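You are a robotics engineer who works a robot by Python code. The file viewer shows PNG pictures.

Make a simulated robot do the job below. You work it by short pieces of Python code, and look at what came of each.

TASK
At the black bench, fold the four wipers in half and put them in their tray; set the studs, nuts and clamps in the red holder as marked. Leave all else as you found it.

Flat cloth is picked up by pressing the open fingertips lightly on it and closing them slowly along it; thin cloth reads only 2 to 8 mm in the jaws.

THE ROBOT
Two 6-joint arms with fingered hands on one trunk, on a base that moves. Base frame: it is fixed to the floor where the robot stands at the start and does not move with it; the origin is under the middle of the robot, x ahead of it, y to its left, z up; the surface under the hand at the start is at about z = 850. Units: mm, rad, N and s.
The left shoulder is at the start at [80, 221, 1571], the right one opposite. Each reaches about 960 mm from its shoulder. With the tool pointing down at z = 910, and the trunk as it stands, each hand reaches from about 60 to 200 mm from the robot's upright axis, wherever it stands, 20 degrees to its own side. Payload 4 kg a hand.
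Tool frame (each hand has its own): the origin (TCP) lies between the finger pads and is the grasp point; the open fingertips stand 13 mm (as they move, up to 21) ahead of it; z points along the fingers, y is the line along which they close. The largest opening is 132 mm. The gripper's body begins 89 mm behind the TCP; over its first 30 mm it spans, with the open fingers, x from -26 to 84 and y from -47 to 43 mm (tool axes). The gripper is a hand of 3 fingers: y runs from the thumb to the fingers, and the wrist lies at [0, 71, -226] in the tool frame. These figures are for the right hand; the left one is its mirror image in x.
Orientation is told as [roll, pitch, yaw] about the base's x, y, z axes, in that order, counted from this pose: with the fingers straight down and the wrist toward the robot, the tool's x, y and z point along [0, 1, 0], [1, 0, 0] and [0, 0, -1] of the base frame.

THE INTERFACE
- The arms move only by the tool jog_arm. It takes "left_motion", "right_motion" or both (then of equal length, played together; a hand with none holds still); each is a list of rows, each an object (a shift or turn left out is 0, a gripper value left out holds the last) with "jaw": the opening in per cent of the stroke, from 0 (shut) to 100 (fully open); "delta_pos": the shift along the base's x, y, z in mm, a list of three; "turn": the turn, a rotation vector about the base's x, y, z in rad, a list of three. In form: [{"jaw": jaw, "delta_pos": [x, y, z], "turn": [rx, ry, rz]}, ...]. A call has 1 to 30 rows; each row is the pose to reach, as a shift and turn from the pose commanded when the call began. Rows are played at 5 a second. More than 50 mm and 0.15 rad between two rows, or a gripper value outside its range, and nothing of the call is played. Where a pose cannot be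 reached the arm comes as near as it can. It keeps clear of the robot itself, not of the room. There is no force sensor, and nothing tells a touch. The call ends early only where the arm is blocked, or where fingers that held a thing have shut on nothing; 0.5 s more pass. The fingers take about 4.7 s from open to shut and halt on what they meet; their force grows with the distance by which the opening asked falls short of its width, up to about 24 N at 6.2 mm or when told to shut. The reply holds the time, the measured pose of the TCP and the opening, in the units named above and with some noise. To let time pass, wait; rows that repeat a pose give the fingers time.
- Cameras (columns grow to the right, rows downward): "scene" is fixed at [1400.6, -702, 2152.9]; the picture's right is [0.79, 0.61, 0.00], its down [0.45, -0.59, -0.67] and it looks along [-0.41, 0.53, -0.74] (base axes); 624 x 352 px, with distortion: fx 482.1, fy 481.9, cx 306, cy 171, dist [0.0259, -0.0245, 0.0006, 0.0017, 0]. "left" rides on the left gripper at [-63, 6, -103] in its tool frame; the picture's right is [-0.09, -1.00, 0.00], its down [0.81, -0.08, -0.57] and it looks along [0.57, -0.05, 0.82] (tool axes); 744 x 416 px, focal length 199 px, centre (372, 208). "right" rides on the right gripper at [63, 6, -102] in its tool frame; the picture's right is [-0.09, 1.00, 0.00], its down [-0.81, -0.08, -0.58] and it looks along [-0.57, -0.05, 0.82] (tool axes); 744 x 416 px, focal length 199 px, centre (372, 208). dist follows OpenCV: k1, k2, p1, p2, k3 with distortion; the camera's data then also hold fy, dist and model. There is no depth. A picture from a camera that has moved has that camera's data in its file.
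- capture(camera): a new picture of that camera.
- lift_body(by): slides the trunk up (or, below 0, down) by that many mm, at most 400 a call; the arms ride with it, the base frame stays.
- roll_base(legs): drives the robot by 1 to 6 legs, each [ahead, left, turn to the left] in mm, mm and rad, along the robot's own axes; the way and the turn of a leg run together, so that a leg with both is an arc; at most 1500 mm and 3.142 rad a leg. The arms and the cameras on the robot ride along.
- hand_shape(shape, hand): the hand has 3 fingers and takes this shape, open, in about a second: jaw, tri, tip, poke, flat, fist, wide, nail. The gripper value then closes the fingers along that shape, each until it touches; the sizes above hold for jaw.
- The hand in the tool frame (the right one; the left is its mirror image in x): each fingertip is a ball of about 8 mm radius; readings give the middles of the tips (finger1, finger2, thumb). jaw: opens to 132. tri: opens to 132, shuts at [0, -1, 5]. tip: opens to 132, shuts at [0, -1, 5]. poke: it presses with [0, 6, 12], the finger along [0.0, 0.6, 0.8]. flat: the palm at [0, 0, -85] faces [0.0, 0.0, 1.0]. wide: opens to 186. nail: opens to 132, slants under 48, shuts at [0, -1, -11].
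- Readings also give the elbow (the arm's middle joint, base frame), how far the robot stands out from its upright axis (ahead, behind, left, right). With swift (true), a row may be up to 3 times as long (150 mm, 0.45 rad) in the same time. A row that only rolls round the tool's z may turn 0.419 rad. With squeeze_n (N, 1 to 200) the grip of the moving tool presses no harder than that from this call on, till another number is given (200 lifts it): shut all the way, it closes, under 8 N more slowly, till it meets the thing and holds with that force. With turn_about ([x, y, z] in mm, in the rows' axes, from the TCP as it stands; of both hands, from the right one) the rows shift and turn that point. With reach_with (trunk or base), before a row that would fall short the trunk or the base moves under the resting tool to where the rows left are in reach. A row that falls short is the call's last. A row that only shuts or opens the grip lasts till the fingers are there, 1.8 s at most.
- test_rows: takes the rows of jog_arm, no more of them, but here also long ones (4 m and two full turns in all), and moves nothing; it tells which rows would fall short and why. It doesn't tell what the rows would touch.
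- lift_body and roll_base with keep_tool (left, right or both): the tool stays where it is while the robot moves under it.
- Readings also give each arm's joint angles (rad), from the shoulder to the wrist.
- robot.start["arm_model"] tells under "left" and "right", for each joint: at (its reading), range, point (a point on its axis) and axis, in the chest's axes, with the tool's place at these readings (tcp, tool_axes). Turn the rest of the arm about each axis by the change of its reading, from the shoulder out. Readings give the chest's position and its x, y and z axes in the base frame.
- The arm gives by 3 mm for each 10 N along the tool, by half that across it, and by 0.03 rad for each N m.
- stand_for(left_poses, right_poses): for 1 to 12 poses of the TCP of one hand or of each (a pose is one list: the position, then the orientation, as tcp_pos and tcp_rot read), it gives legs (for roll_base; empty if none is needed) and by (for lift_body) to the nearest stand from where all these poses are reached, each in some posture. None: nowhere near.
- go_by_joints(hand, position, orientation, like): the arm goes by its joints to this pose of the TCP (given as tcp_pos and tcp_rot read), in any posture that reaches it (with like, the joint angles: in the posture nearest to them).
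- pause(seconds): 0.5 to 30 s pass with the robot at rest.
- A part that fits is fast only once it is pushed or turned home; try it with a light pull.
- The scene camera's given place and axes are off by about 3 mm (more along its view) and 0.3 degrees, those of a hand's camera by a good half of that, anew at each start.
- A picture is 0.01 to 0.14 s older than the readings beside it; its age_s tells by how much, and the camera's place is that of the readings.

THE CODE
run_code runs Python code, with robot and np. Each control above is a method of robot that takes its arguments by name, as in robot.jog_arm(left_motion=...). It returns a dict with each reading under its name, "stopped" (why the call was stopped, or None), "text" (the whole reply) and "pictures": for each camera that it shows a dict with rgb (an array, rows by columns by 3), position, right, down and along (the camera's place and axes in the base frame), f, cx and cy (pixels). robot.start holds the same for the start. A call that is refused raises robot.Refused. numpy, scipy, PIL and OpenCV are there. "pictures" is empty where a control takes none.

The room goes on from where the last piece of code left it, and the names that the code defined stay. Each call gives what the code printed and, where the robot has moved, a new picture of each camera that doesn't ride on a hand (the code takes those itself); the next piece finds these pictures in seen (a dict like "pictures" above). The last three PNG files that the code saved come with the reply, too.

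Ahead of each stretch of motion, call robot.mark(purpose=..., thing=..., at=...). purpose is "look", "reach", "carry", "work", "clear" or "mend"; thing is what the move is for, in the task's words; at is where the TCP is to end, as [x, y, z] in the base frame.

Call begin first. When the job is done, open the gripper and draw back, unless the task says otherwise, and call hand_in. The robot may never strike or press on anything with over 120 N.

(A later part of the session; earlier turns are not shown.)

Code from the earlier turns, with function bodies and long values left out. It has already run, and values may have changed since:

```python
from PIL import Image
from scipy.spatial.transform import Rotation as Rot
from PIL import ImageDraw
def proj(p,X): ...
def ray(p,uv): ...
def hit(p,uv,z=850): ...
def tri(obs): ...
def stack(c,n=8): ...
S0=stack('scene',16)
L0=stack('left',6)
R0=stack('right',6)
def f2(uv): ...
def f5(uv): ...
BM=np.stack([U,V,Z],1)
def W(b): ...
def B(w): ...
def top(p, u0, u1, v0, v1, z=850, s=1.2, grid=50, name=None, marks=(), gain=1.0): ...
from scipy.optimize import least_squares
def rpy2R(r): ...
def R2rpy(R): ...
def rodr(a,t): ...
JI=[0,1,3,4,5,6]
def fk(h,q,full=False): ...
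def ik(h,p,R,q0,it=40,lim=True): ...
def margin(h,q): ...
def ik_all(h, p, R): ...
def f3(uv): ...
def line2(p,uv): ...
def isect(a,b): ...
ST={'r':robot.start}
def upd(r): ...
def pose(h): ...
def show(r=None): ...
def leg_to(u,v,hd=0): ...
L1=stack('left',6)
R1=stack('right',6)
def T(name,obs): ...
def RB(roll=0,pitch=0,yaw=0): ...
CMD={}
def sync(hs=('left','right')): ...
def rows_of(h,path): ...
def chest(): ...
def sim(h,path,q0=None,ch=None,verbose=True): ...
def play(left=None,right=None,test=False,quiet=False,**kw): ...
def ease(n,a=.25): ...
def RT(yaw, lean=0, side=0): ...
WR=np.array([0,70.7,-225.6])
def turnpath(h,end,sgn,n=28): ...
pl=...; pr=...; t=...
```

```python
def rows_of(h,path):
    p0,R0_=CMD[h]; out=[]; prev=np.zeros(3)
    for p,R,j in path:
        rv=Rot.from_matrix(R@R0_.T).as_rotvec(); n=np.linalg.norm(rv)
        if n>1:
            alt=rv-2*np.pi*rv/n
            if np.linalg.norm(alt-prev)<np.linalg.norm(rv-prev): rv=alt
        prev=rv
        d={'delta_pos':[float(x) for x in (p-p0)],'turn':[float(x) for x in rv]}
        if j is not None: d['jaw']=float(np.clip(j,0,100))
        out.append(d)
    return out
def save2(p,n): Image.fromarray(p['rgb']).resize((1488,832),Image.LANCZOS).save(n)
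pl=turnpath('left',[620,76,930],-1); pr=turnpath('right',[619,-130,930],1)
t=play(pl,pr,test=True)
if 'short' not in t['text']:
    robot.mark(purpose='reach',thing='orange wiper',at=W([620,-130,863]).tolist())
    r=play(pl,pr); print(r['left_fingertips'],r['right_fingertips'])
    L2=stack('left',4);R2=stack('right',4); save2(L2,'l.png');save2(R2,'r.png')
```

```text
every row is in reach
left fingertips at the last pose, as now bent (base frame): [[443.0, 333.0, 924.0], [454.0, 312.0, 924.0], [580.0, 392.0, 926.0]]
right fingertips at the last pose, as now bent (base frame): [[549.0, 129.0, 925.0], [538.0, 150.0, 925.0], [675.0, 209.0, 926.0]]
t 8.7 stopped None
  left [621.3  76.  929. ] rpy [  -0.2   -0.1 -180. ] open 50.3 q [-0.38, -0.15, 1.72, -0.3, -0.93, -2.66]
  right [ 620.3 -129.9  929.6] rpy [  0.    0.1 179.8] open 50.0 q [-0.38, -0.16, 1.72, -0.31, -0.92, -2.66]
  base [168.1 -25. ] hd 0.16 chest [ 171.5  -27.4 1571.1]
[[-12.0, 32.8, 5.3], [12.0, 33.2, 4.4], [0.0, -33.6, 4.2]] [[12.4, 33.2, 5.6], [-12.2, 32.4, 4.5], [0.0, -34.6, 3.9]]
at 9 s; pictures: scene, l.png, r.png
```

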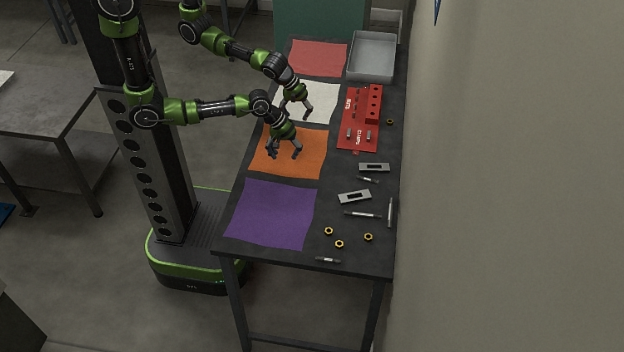

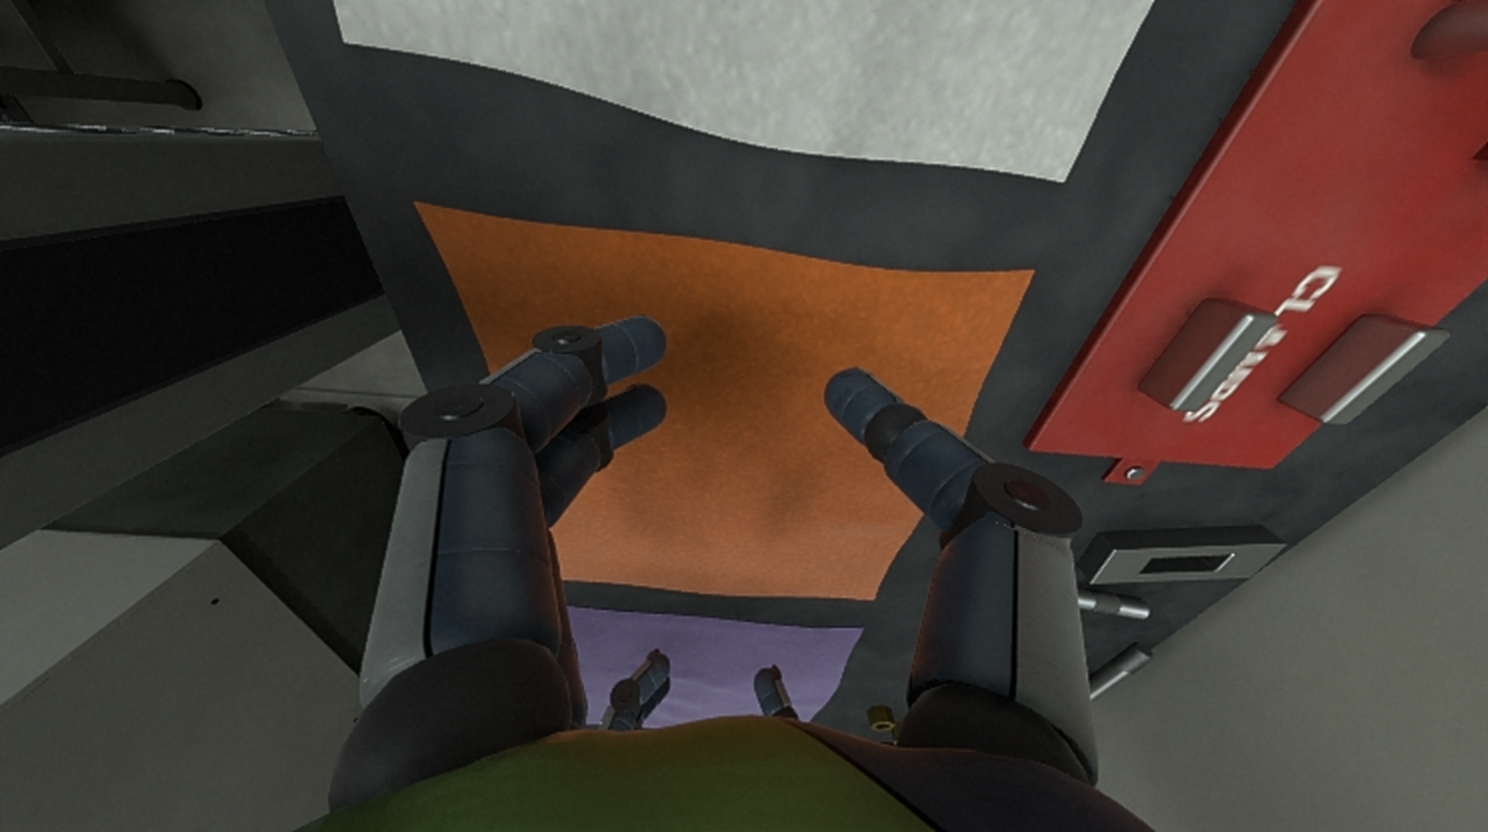

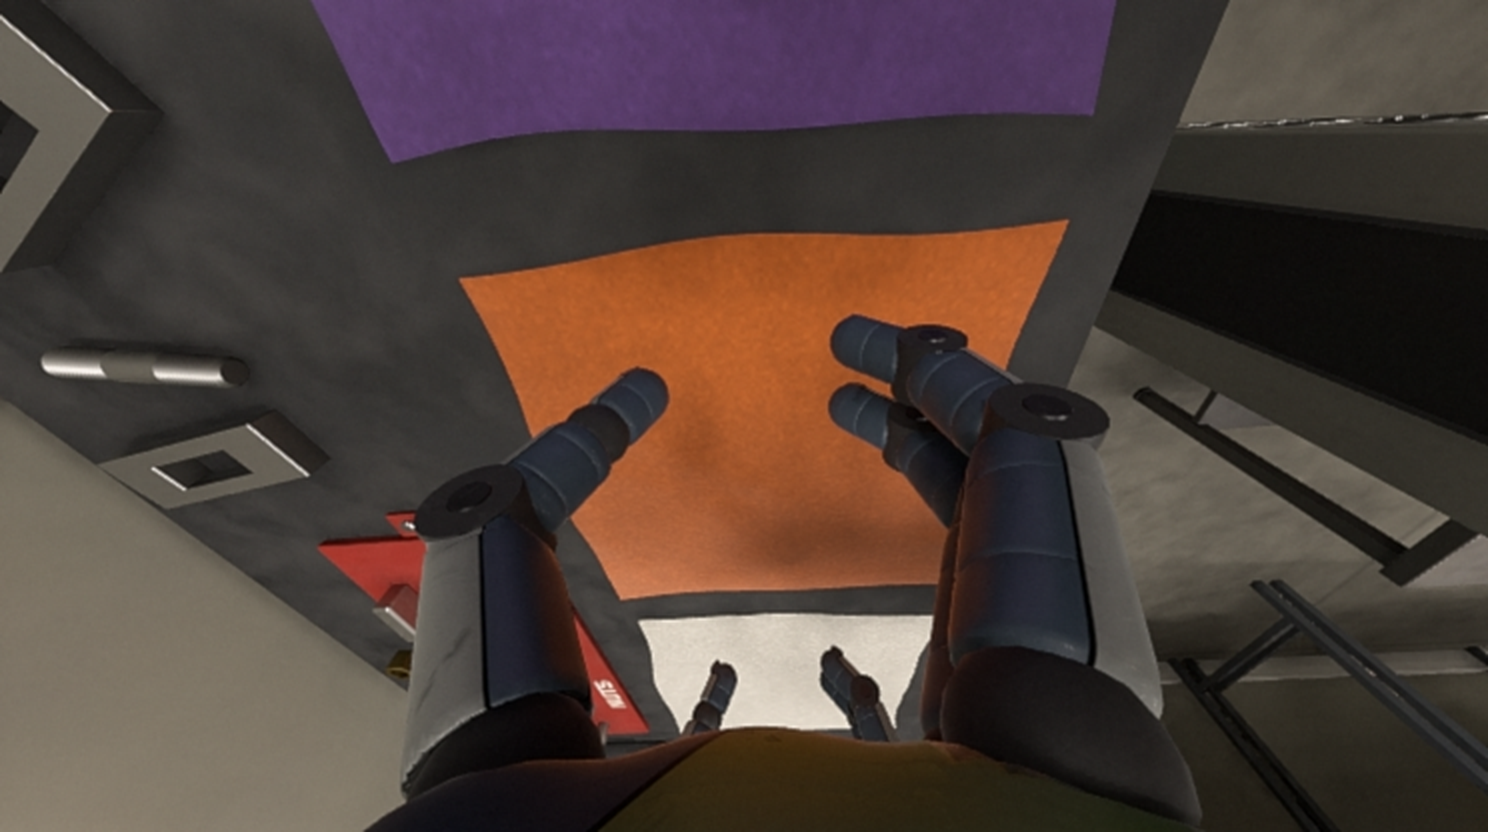

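```python
PICS=dict(L0=L0,L1=L1,L2=L2,R0=R0,R1=R1,R2=R2,S0=S0)
OBS={
'oFL':[('L0',(693,432)),('L2',(1034,269)),('R2',(621,600))],
'oNL':[('L0',(1159,278)),('L2',(414,202))],
'oFR':[('R1',(758,362)),('R2',(459,278)),('L2',(874,599))],
'oNR':[('R1',(328,396)),('R2',(1069,220))],
'wFR':[('L0',(723,465)),('L2',(1065,182)),('R2',(637,620))],
'wNR':[('L0',(1157,351)),('L2',(343,42))],
'wFL':[('L0',(815,643)),('L1',(733,417))],
'pFL':[('R1',(769,424)),('R2',(392,163)),('L2',(864,628))],
'pNL':[('R1',(371,439)),('R2',(1094,115))],
'pFR':[('R0',(1402,175)),('R1',(776,629))],
'kFR':[('L0',(831,660)),('L1',(733,474))],
'c1':[('L0',(186,205)),('R1',(1060,233)),('R2',(247,425)),('L2',(1091,583))],
'c2':[('L0',(280,280)),('R1',(1076,134)),('R2',(310,475)),('L2',(1115,549))],
'c3':[('L0',(181,384)),('R1',(1409,40)),('R2',(166,508)),('L2',(1285,544))],
'c4':[('L0',(94,330)),('R1',(1350,160)),('R2',(103,465)),('L2',(1244,578))],
'hFL':[('L0',(776,644)),('L1',(674,390)),('R2',(648,734))],
'hBR':[('L2',(1273,468)),('R2',(318,546))],
'hole2':[('L0',(591,637)),('L1',(279,38))],
'hole3':[('L0',(624,664)),('L1',(356,220))],
}
CLOTH=[k for k in OBS if k[0] in 'owpk']
CAL={'L':np.zeros(6),'R':np.zeros(6),'S':np.zeros(6)}
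def adj(p,c):
    A=np.stack([p['right'],p['down'],p['along']],1); u_,s_,vt=np.linalg.svd(A);A=u_@vt
    q=dict(p); q['position']=p['position']+A@c[:3]; A=A@Rot.from_rotvec(c[3:]/1000).as_matrix()
    q['right'],q['down'],q['along']=A.T; return q
def bundle(extra=None,verbose=True):
    names=list(OBS); pn=sorted({o[0] for k in OBS for o in OBS[k]})
    X0=np.array([tri([(PICS[a],f2(uv)) for a,uv in OBS[k]])[0] for k in names])
    def unpack(x): return {'L':x[:6],'R':x[6:12]},x[12],dict(zip(pn,x[13:13+6*len(pn)].reshape(-1,6))),dict(zip(names,x[13+6*len(pn):].reshape(-1,3)))
    def res(x):
        c,zt,pe,X=unpack(x); r=[]
        pp={a:adj(PICS[a],c[a[0]]+pe[a]) for a in pn}
        for k in names:
            for a,uv in OBS[k]: r+=list((proj(pp[a],X[k])-f2(uv))/.45)
            if k in CLOTH: r.append((X[k][2]-zt)/.4)
        for a in 'LR': r+=list(c[a]/[1.3,1.3,1.8,3,3,3])
        for a in pn: r+=list(pe[a]/[.5,.5,.5,2,2,2])
        return np.array(r)
    s=least_squares(res,np.r_[np.zeros(12),851,np.zeros(6*len(pn)),X0.ravel()],loss='soft_l1')
    c,zt,pe,X=unpack(s.x); C=np.linalg.inv(s.jac.T@s.jac)
    print('cost',s.cost,'n',len(s.fun)-len(s.x),'zt %.2f +- %.2f'%(zt,C[12,12]**.5),c)
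    if verbose:
        for a in pn: print(a,pe[a])
        for k in names: print(k,B(X[k]))
    return c,zt,pe,X
c,zt,pe,X=bundle()
def crop(p,x0,y0,x1,y1,k=6,pts=(),circ=(),name=None,gain=1):
    im=p['rgb'][y0:y1,x0:x1]
    if gain!=1: im=(255*(im/255.)**(1/gain)).astype(np.uint8)
    I=Image.fromarray(im).resize(((x1-x0)*k,(y1-y0)*k),Image.LANCZOS); d=ImageDraw.Draw(I)
    for P_ in pts:
        for q in np.atleast_2d(proj(p,P_)):
            x,y=(q[0]-x0+.5)*k,(q[1]-y0+.5)*k; d.ellipse([x-1.2,y-1.2,x+1.2,y+1.2],fill=(0,255,0))
    if name: I.save(name)
    return I
def sphere_pts(p,C,r):
    d=C-p['position'];D=np.linalg.norm(d);d=d/D;a=np.cross(d,[1,0,0]);a/=np.linalg.norm(a);b=np.cross(d,a)
    t=np.linspace(0,2*np.pi,40)[:,None];return C-d*r*r/D+r*np.sqrt(1-(r/D)**2)*(np.cos(t)*a+np.sin(t)*b)
def tips(h): p,R=pose(h); return [p+R@np.array(t) for t in ST['r'][h+'_fingertips']]
crop(L2,280,140,480,240,k=7,pts=[sphere_pts(L2,t,8) for t in tips('left')],name='a.png',gain=1.4)
crop(R2,280,140,480,240,k=7,pts=[sphere_pts(R2,t,8) for t in tips('right')],name='b.png',gain=1.4)
```

```text
cost 25.861018415740386 n 55 zt 850.57 +- 1.41 {'L': array([-0.7, -0.5, -0.6,  3.1,  0.6, -0.4]), 'R': array([ 0.3, -0. , -0.1,  2. , -3.7,  0.7])}
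L0 [-0.  -0.1  0.2  0.4  0.3  0. ]
L1 [ 0.1  0.1 -0.2 -0.1  0.2 -0.3]
L2 [-0.2 -0.1 -0.1  0.7 -0.2  0.1]
R0 [-0.  -0.1 -0.   0.4  0.  -0.8]
R1 [ 0.2  0.   0.5 -1.7  0.6  0.6]
R2 [-0.1  0.1 -0.4  2.6 -2.6  0.5]
oFL [746.3 105.  850.5]
oNL [483.9 106.8 850.7]
oFR [ 747.8 -155.1  850.5]
oNR [ 484.3 -152.9  850.7]
wFR [741.2 138.  850.6]
wNR [477.9 153.8 850.5]
wFL [752.9 399.5 850.7]
pFL [ 751.3 -199.5  850.6]
pNL [ 487.9 -187.9  850.5]
pFR [ 742.6 -458.7  850.4]
kFR [749.  448.6 850.5]
c1 [886.8 -96.7 864.8]
c2 [880.6 -60.  864.6]
c3 [986.7 -43.2 865.6]
c4 [991.1 -79.1 866. ]
hFL [789.1 378.3 857.4]
hBR [938.3  11.6 856.5]
hole2 [906.6 241.2 888.7]
hole3 [906.4 293.  889.2]
at 9 s; pictures: a.png, b.png
```

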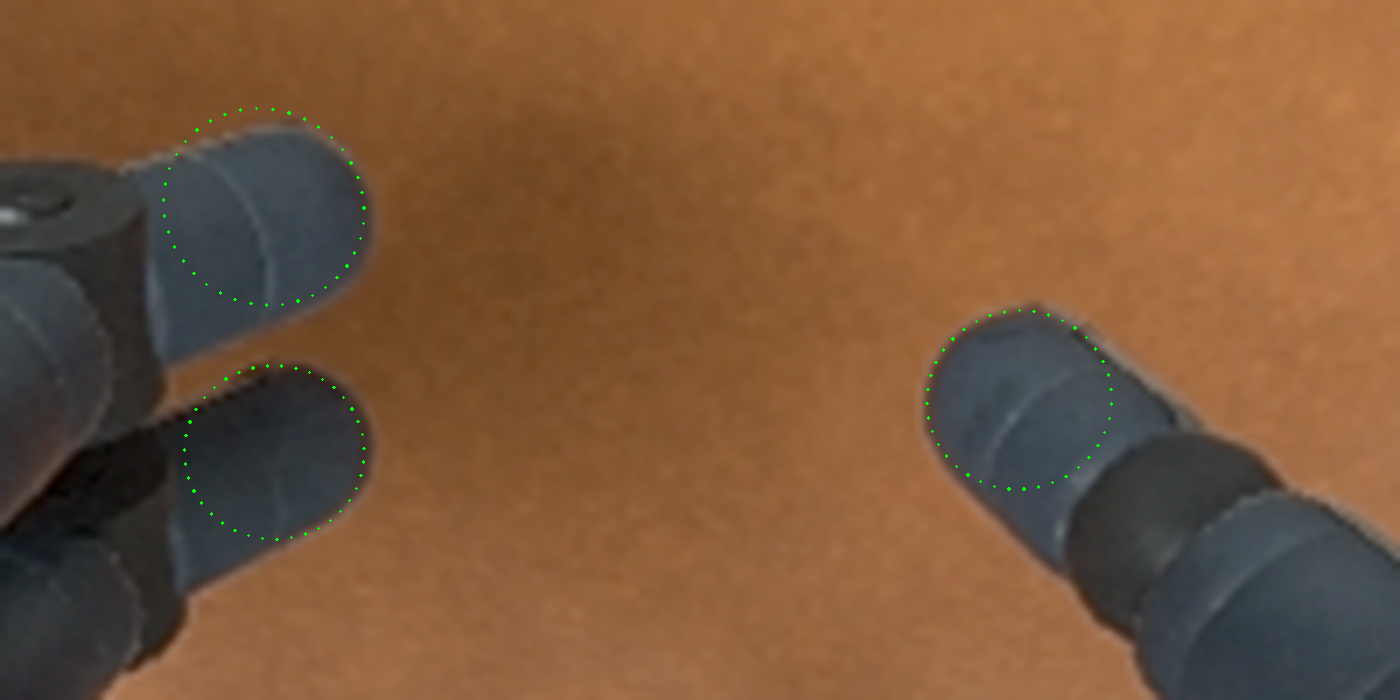

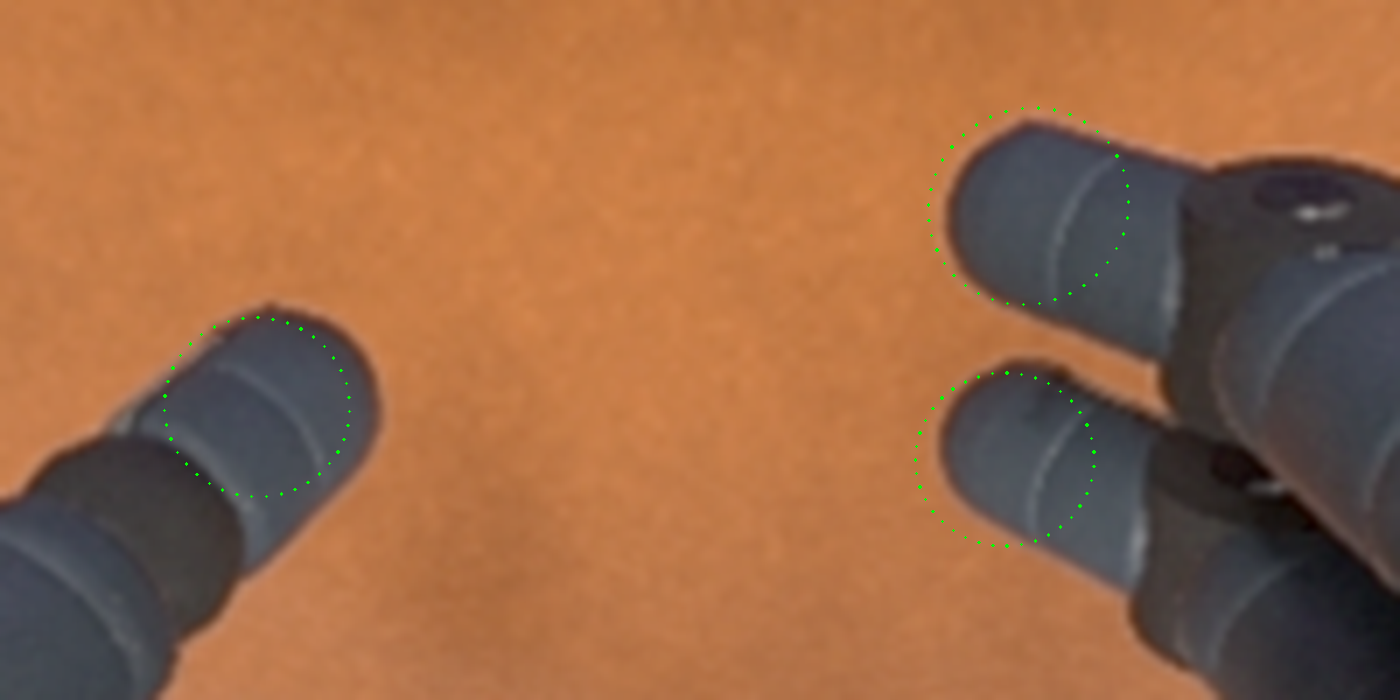

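```python
S2=stack('scene',16)
crop(S2,200,0,420,120,k=7,name='a.png',gain=1.6)
crop(L0,480,270,744,416,k=6,name='b.png',gain=1.8)
crop(L1,300,270,744,416,k=4,name='c.png',gain=1.8)
```

```text
at 9 s; pictures: a.png, b.png, c.png
```

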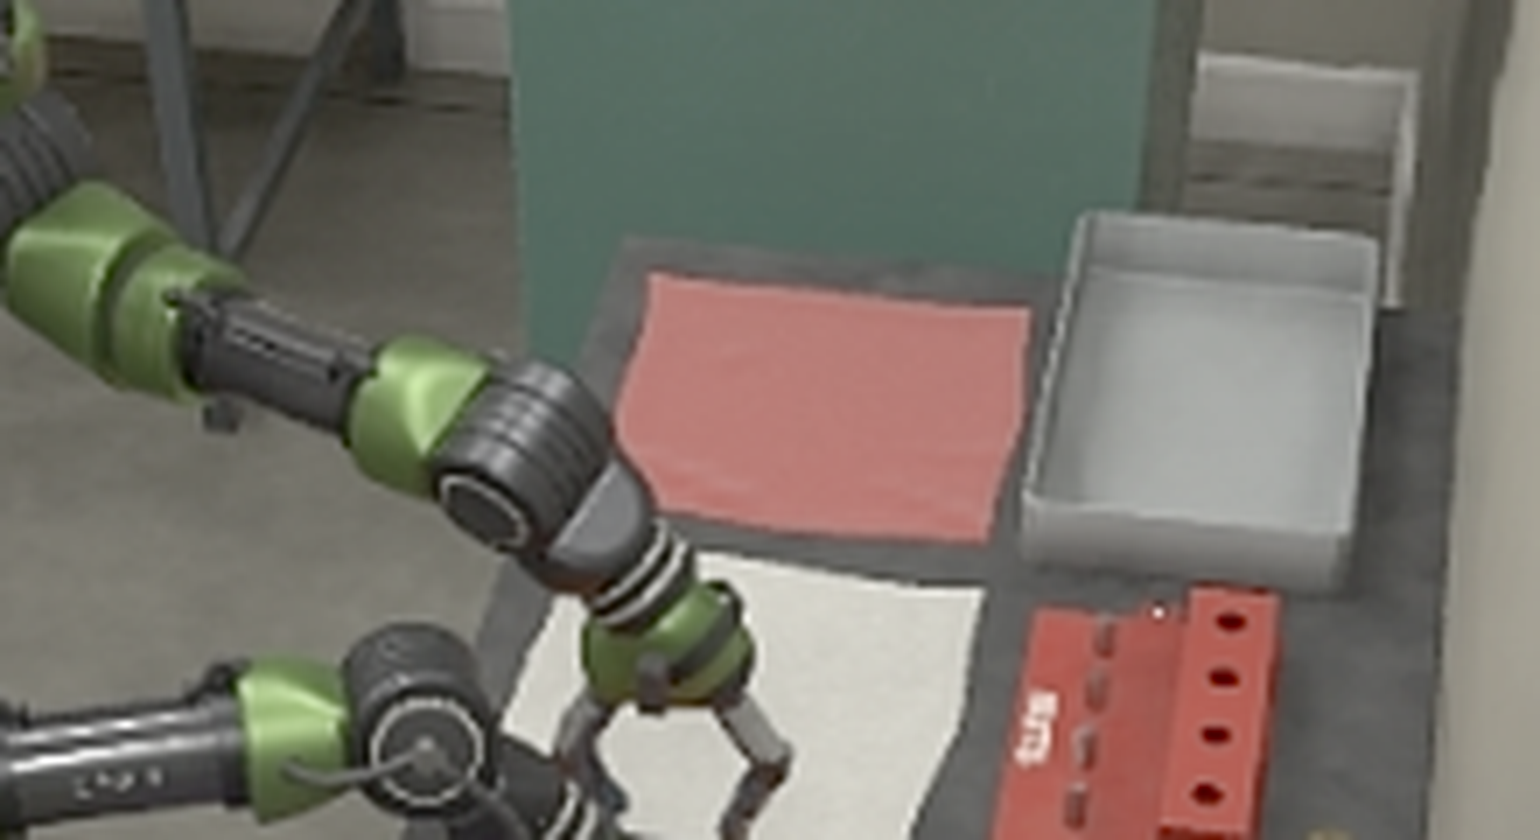

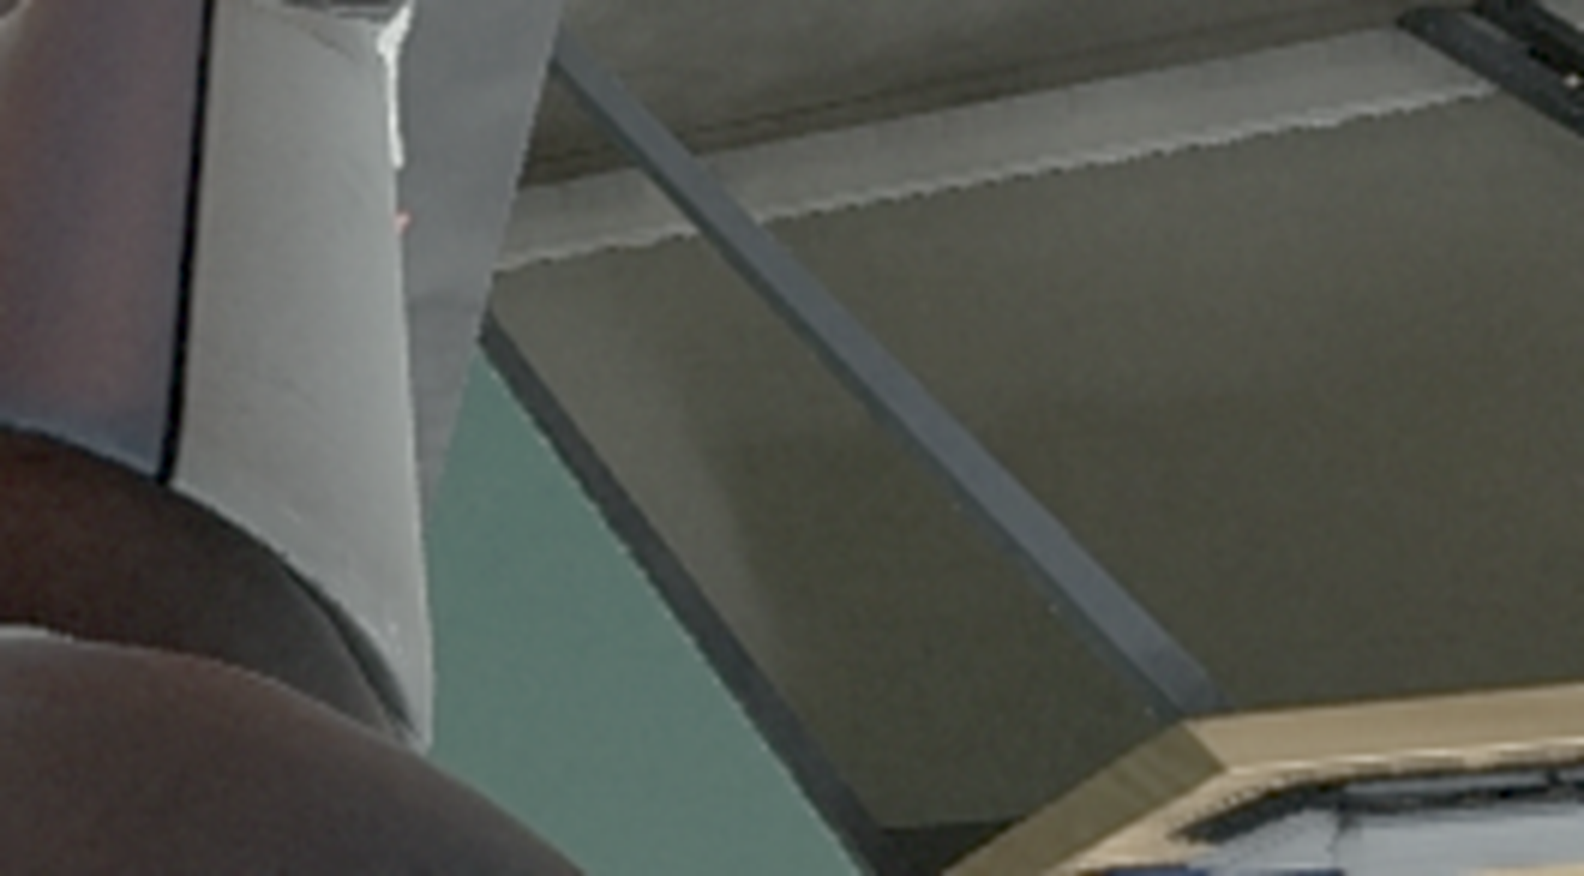

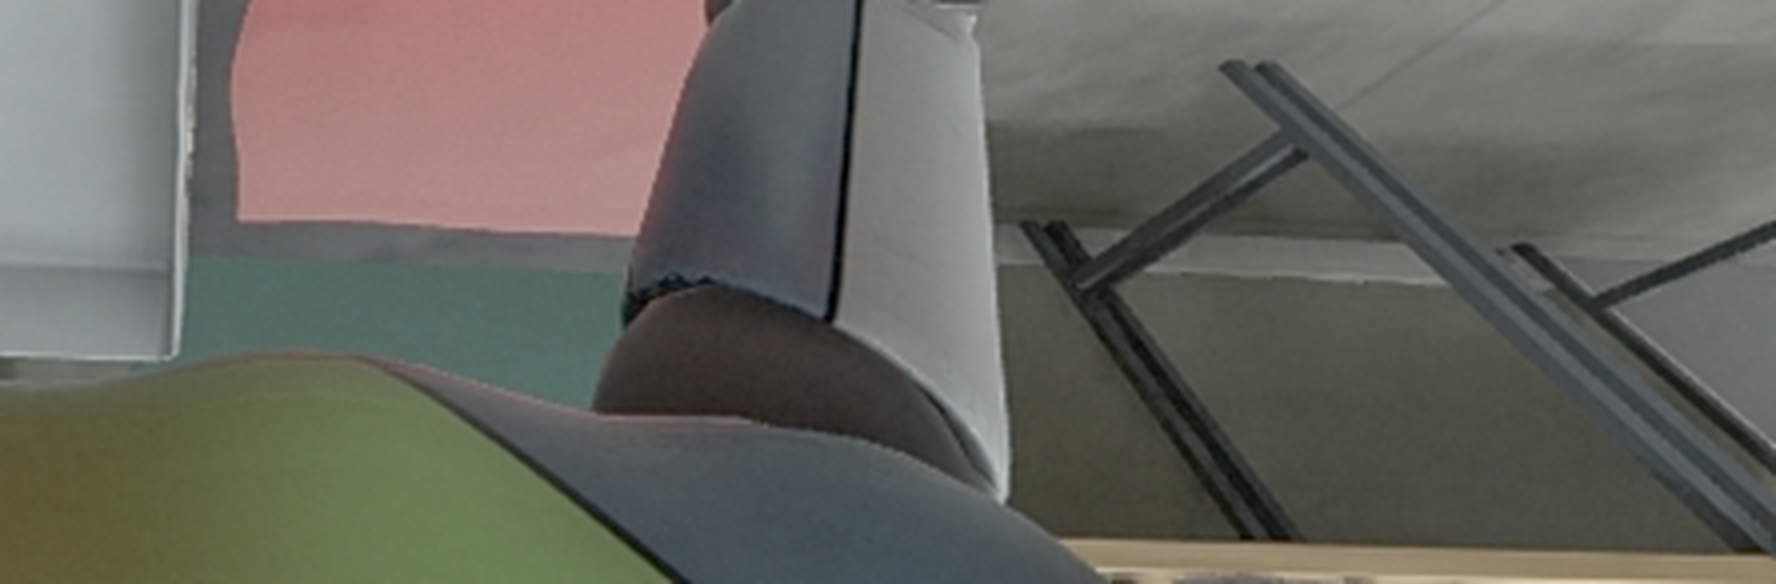

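```python
CAL.update(c)
# scene camera correction from bundle points
SO={'oNL':(321,510),'oFL':(647,552),'oFR':(594,797),'oNR':(239,748),'pNL':(229,787),'pFL':(587,846),'pFR':(511,1156),'wNR':(326,470),'wFL':(703,320),'c1':(794,755),'c2':(794,714),'c3':(946,714),'c4':(950,753),'hole2':(868,425),'hole3':(873,384)}
s=least_squares(lambda x:np.r_[np.concatenate([(proj(adj(S0,x),X[k])-f5(SO[k]))/.4 for k in SO]),x/[3,3,5,5,5,5]],np.zeros(6),loss='soft_l1')
CAL['S']=s.x; print(s.x,np.abs(s.fun).max())
Sa=adj(S2,CAL['S'])
for uv in [(200+510/7,20/7),(200+528/7,330/7)]:
  for uv2 in [(480+490/6,270+360/6),(480+860/6,270+865/6)]:
    print('front',isect(line2(Sa,np.array(uv)-.5),line2(adj(L0,CAL['L']),np.array(uv2)-.5)))
print('back',isect(line2(Sa,(200+1143/7-.5,100/7)),line2(adj(L1,CAL['L']),(333.2,362))))
top(Sa,430,1080,-540,860,name='a.png',s=1.25)
top(Sa,700,1080,350,860,z=895,name='b.png',s=2.5,gain=1.3)
```

```text
[-2.2 -1.4  3.1 -3.5 -5.9 -0.7] 2.226366982021517
front [363. 820.]
front [366.1 808.3]
front [361.4 824.7]
front [364.5 812.9]
back [798.9 840.9]
at 9 s; pictures: a.png, b.png
```

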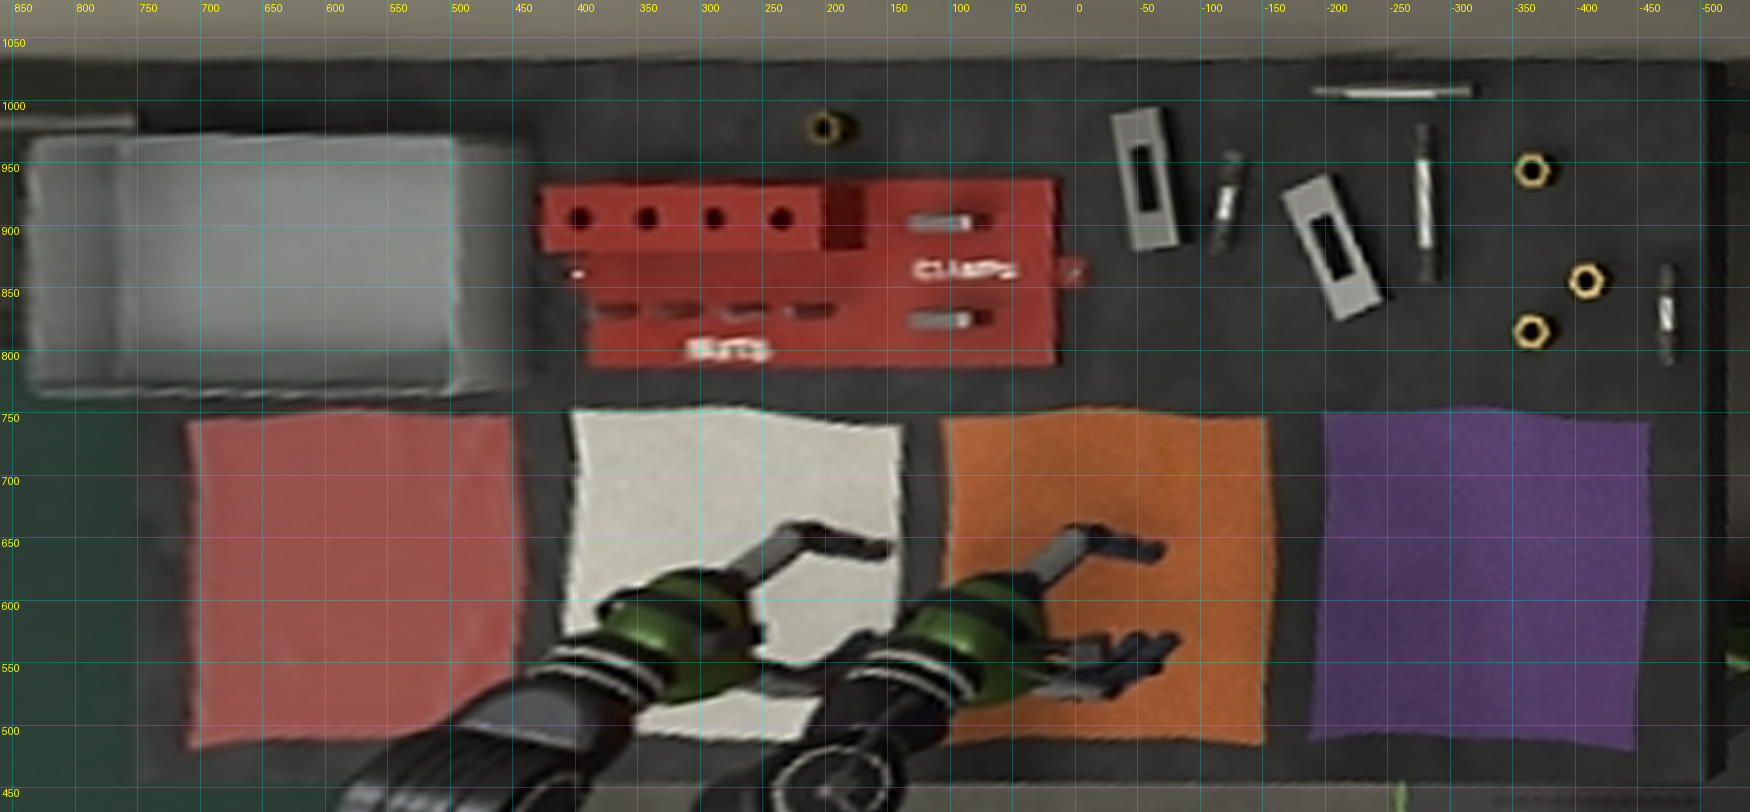

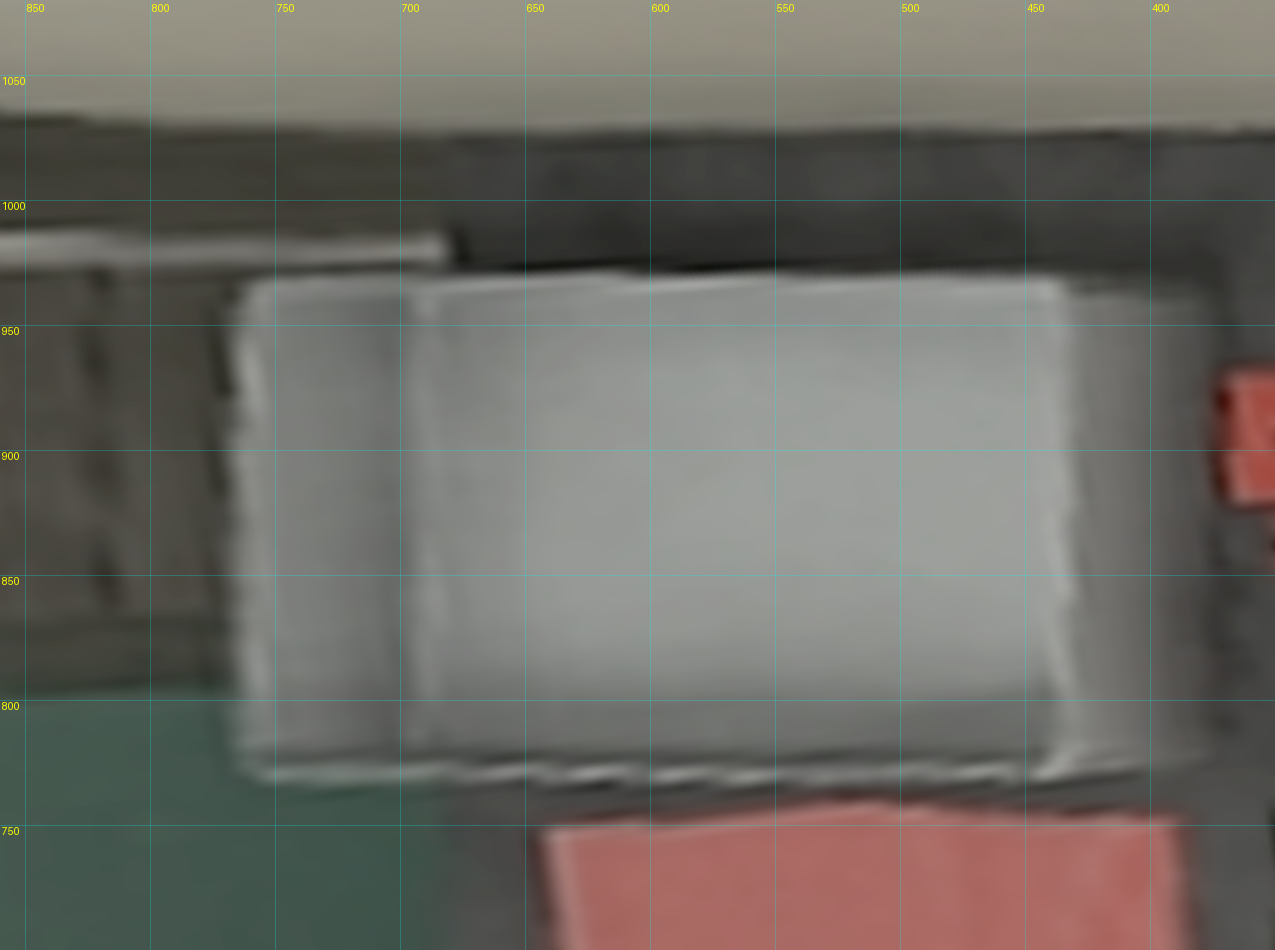

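```python
def seg(h,pb,R=None,jaw=None,n=None,start=None,j0=None,a=.25,step=32,rstep=.11):
    p0,R0_=start or CMD[h]; p1=W(pb); R=R0_ if R is None else R
    rv=Rot.from_matrix(R@R0_.T).as_rotvec()
    n=n or int(max(2,np.ceil(np.linalg.norm(p1-p0)/step+1),np.ceil(np.linalg.norm(rv)/rstep+1)))
    out=[]
    for s in ease(n,a):
        j=None if jaw is None else (jaw if j0 is None else j0+(jaw-j0)*s)
        out.append((p0+(p1-p0)*s,Rot.from_rotvec(rv*s).as_matrix()@R0_,j))
    return out
robot.mark(purpose='reach',thing='orange wiper',at=W([617,-130,861]).tolist())
r=upd(robot.lift_body(by=-185,keep_tool='both')); show(); sync()
r=play(seg('left',[617,76,868],RT(180),33,n=5),seg('right',[617,-131,868],RT(180),33,n=5))
print(r['left_fingertips'],r['right_fingertips'])
r=play(seg('left',[617,76,861],n=3),seg('right',[617,-131,861],n=3))
print(r['left_fingertips'],r['right_fingertips'])
L3=stack('left',3);R3=stack('right',3); save2(L3,'l.png');save2(R3,'r.png')
```

```text
t 11.9 stopped None
  left [620.5  76.2 929.8] rpy [  -0.2   -0.1 -180. ] open 50.3 q [-0.38, -0.08, 2.19, -0.24, -1.46, -2.82]
  right [ 619.2 -129.7  929.8] rpy [   0.1    0.2 -180. ] open 50.0 q [-0.38, -0.08, 2.19, -0.25, -1.45, -2.82]
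  base [168.1 -25. ] hd 0.16 chest [ 171.5  -27.4 1388.6]
t 13.4 stopped None
  left [617.3  75.8 867.8] rpy [   0.1    0.1 -180. ] open 42.8 q [-0.38, -0.14, 2.07, -0.25, -1.26, -2.77]
  right [ 617.6 -131.4  867.7] rpy [ -0.4  -0.2 179.9] open 44.9 q [-0.37, -0.14, 2.06, -0.24, -1.27, -2.77]
  base [168.1 -25. ] hd 0.16 chest [ 171.4  -27.4 1388.6]
[[-12.1, 29.4, 4.6], [12.3, 30.4, 5.6], [-0.3, -30.5, 4.1]] [[11.7, 30.1, 4.9], [-12.3, 30.2, 4.6], [0.6, -31.6, 3.3]]
t 14.6 stopped None
  left [617.1  75.6 865.1] rpy [   0.1    0.3 -180. ] open 43.2 q [-0.38, -0.15, 2.06, -0.25, -1.25, -2.77]
  right [ 617.2 -131.5  864.2] rpy [ -0.3   0.  179.9] open 43.9 q [-0.37, -0.14, 2.05, -0.25, -1.25, -2.77]
  base [168.1 -25. ] hd 0.10 chest [ 169.5  -27.9 1388.8]
[[-12.1, 29.4, 4.6], [12.3, 30.4, 5.6], [-0.3, -30.5, 4.1]] [[11.7, 30.1, 4.9], [-12.3, 30.2, 4.6], [0.6, -31.6, 3.3]]
at 15 s; pictures: scene, l.png, r.png
```

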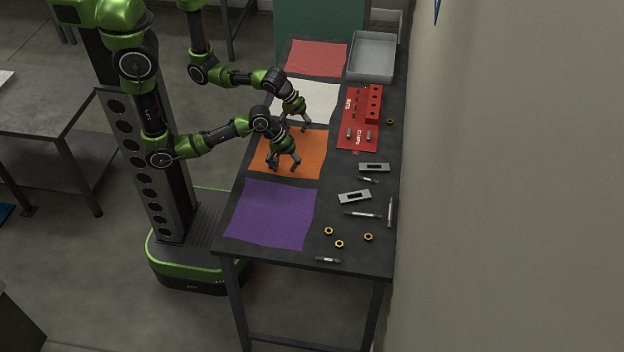

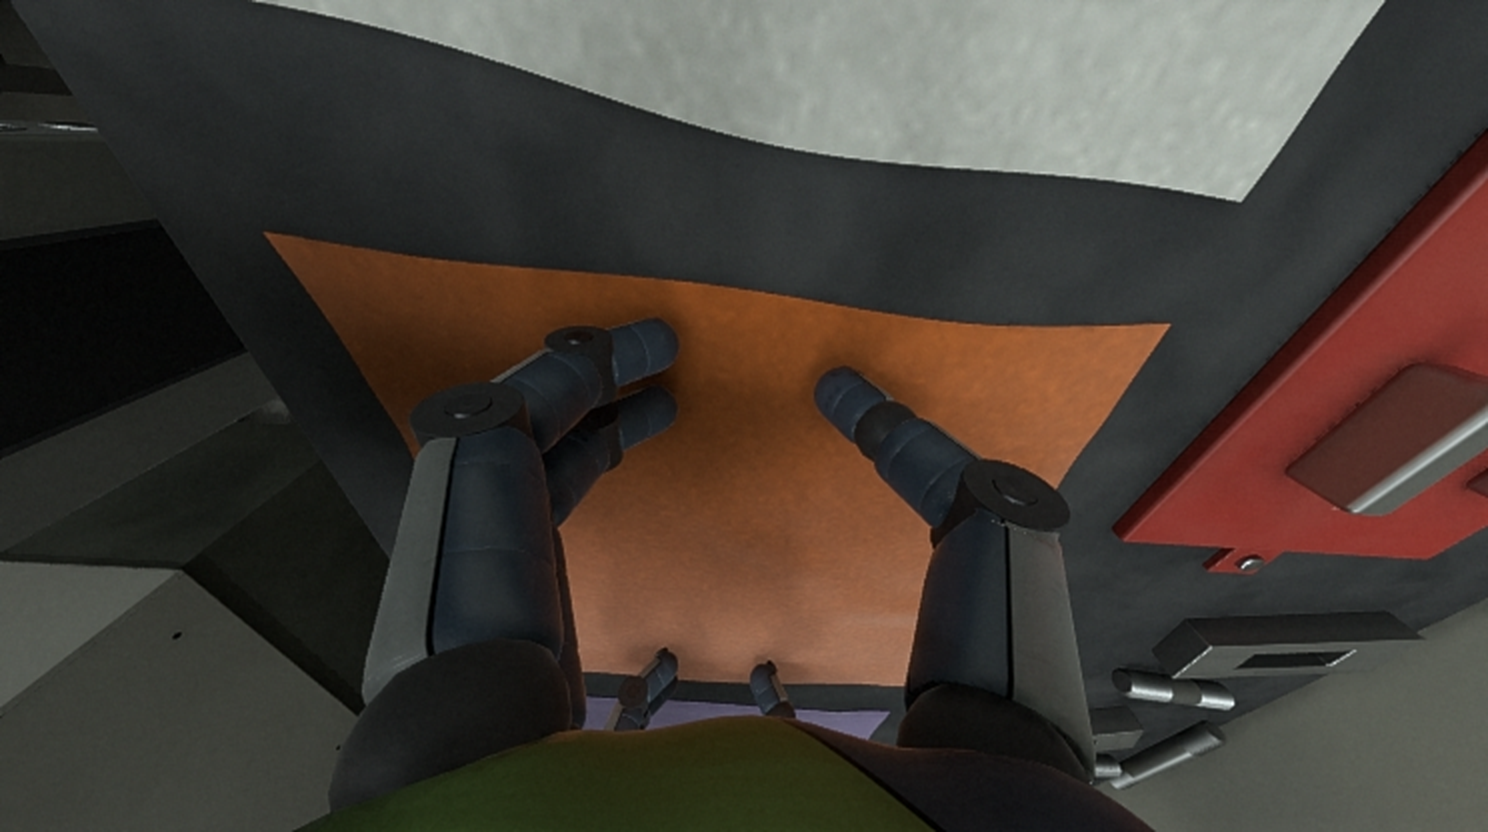

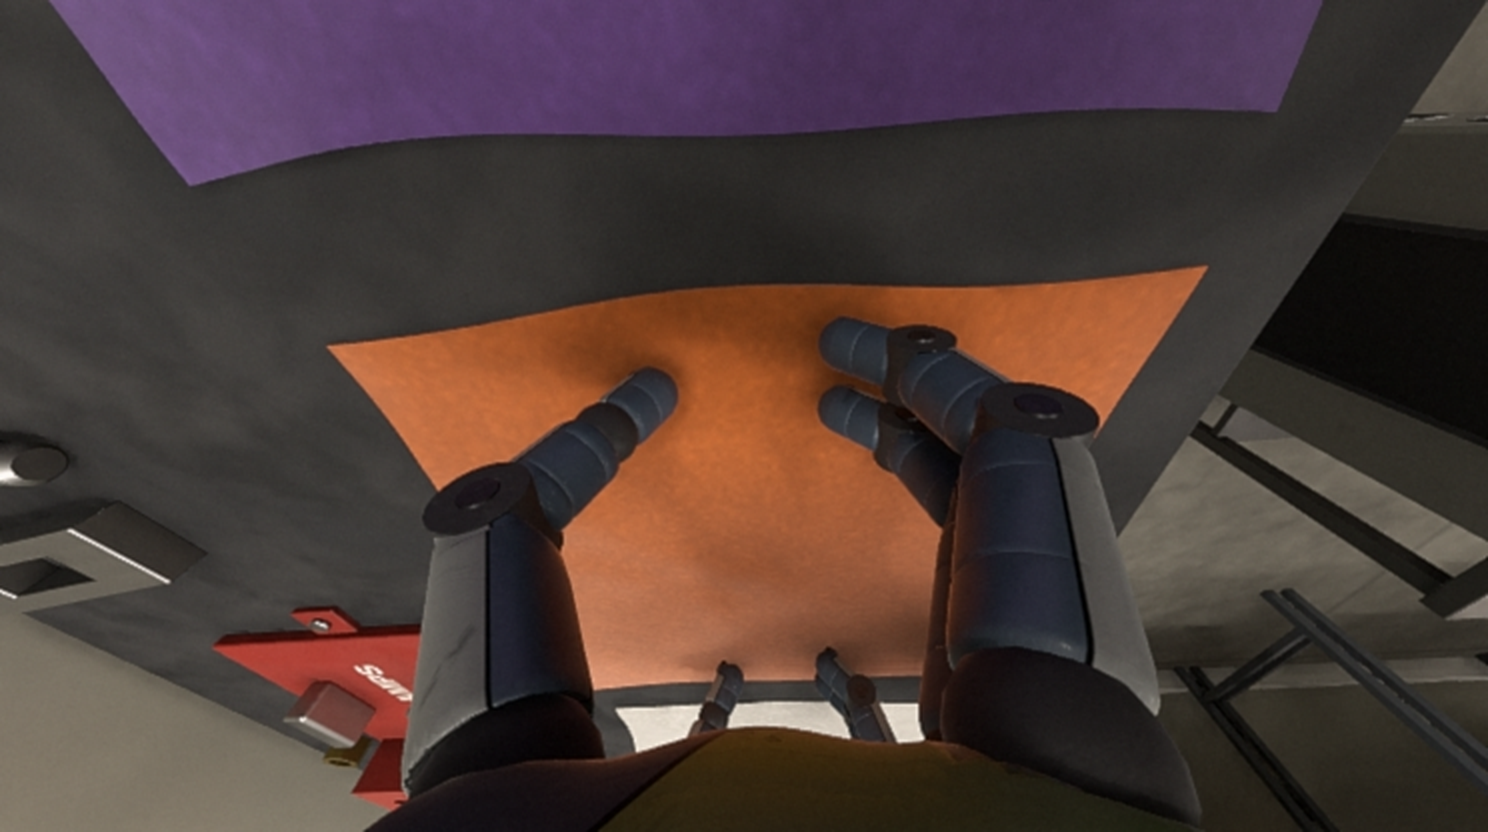

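```python
def closing(h,z,j0,n=12):
    p,R=CMD[h]; q=p.copy(); q[2]=z
    return [(q,R,j0*(1-(i+1)/n)) for i in range(n)]+[(q,R,0)]
robot.mark(purpose='work',thing='orange wiper',at=W([617,-131,862]).tolist())
r=play(closing('left',862.5,33),closing('right',862,33))
print(r['left_fingertips'],r['right_fingertips'])
L4=stack('left',3);R4=stack('right',3); save2(L4,'l.png');save2(R4,'r.png')
```

```text
STOPPED stopped in row 2 (right hand): the held thing left the tool; the commanded pose is now the measured one
t 16.2 stopped stopped in row 2 (right hand): the held thing left the tool; the commanded pose is now the measured one
  left [618.6  75.3 865.6] rpy [   0.     0.3 -180. ] open 38.1 q [-0.38, -0.14, 2.06, -0.26, -1.25, -2.77]
  right [ 619.3 -131.3  865. ] rpy [ -0.4  -0.1 179.9] open 37.4 q [-0.37, -0.14, 2.05, -0.24, -1.26, -2.77]
  base [168.1 -25. ] hd 0.16 chest [ 171.4  -27.3 1388.6]
[[-12.3, 26.8, 4.9], [11.3, 27.7, 6.1], [0.2, -30.5, 4.4]] [[11.6, 26.0, 5.9], [-12.0, 27.6, 5.9], [-0.4, -28.9, 4.9]]
at 16 s; pictures: scene, l.png, r.png
```

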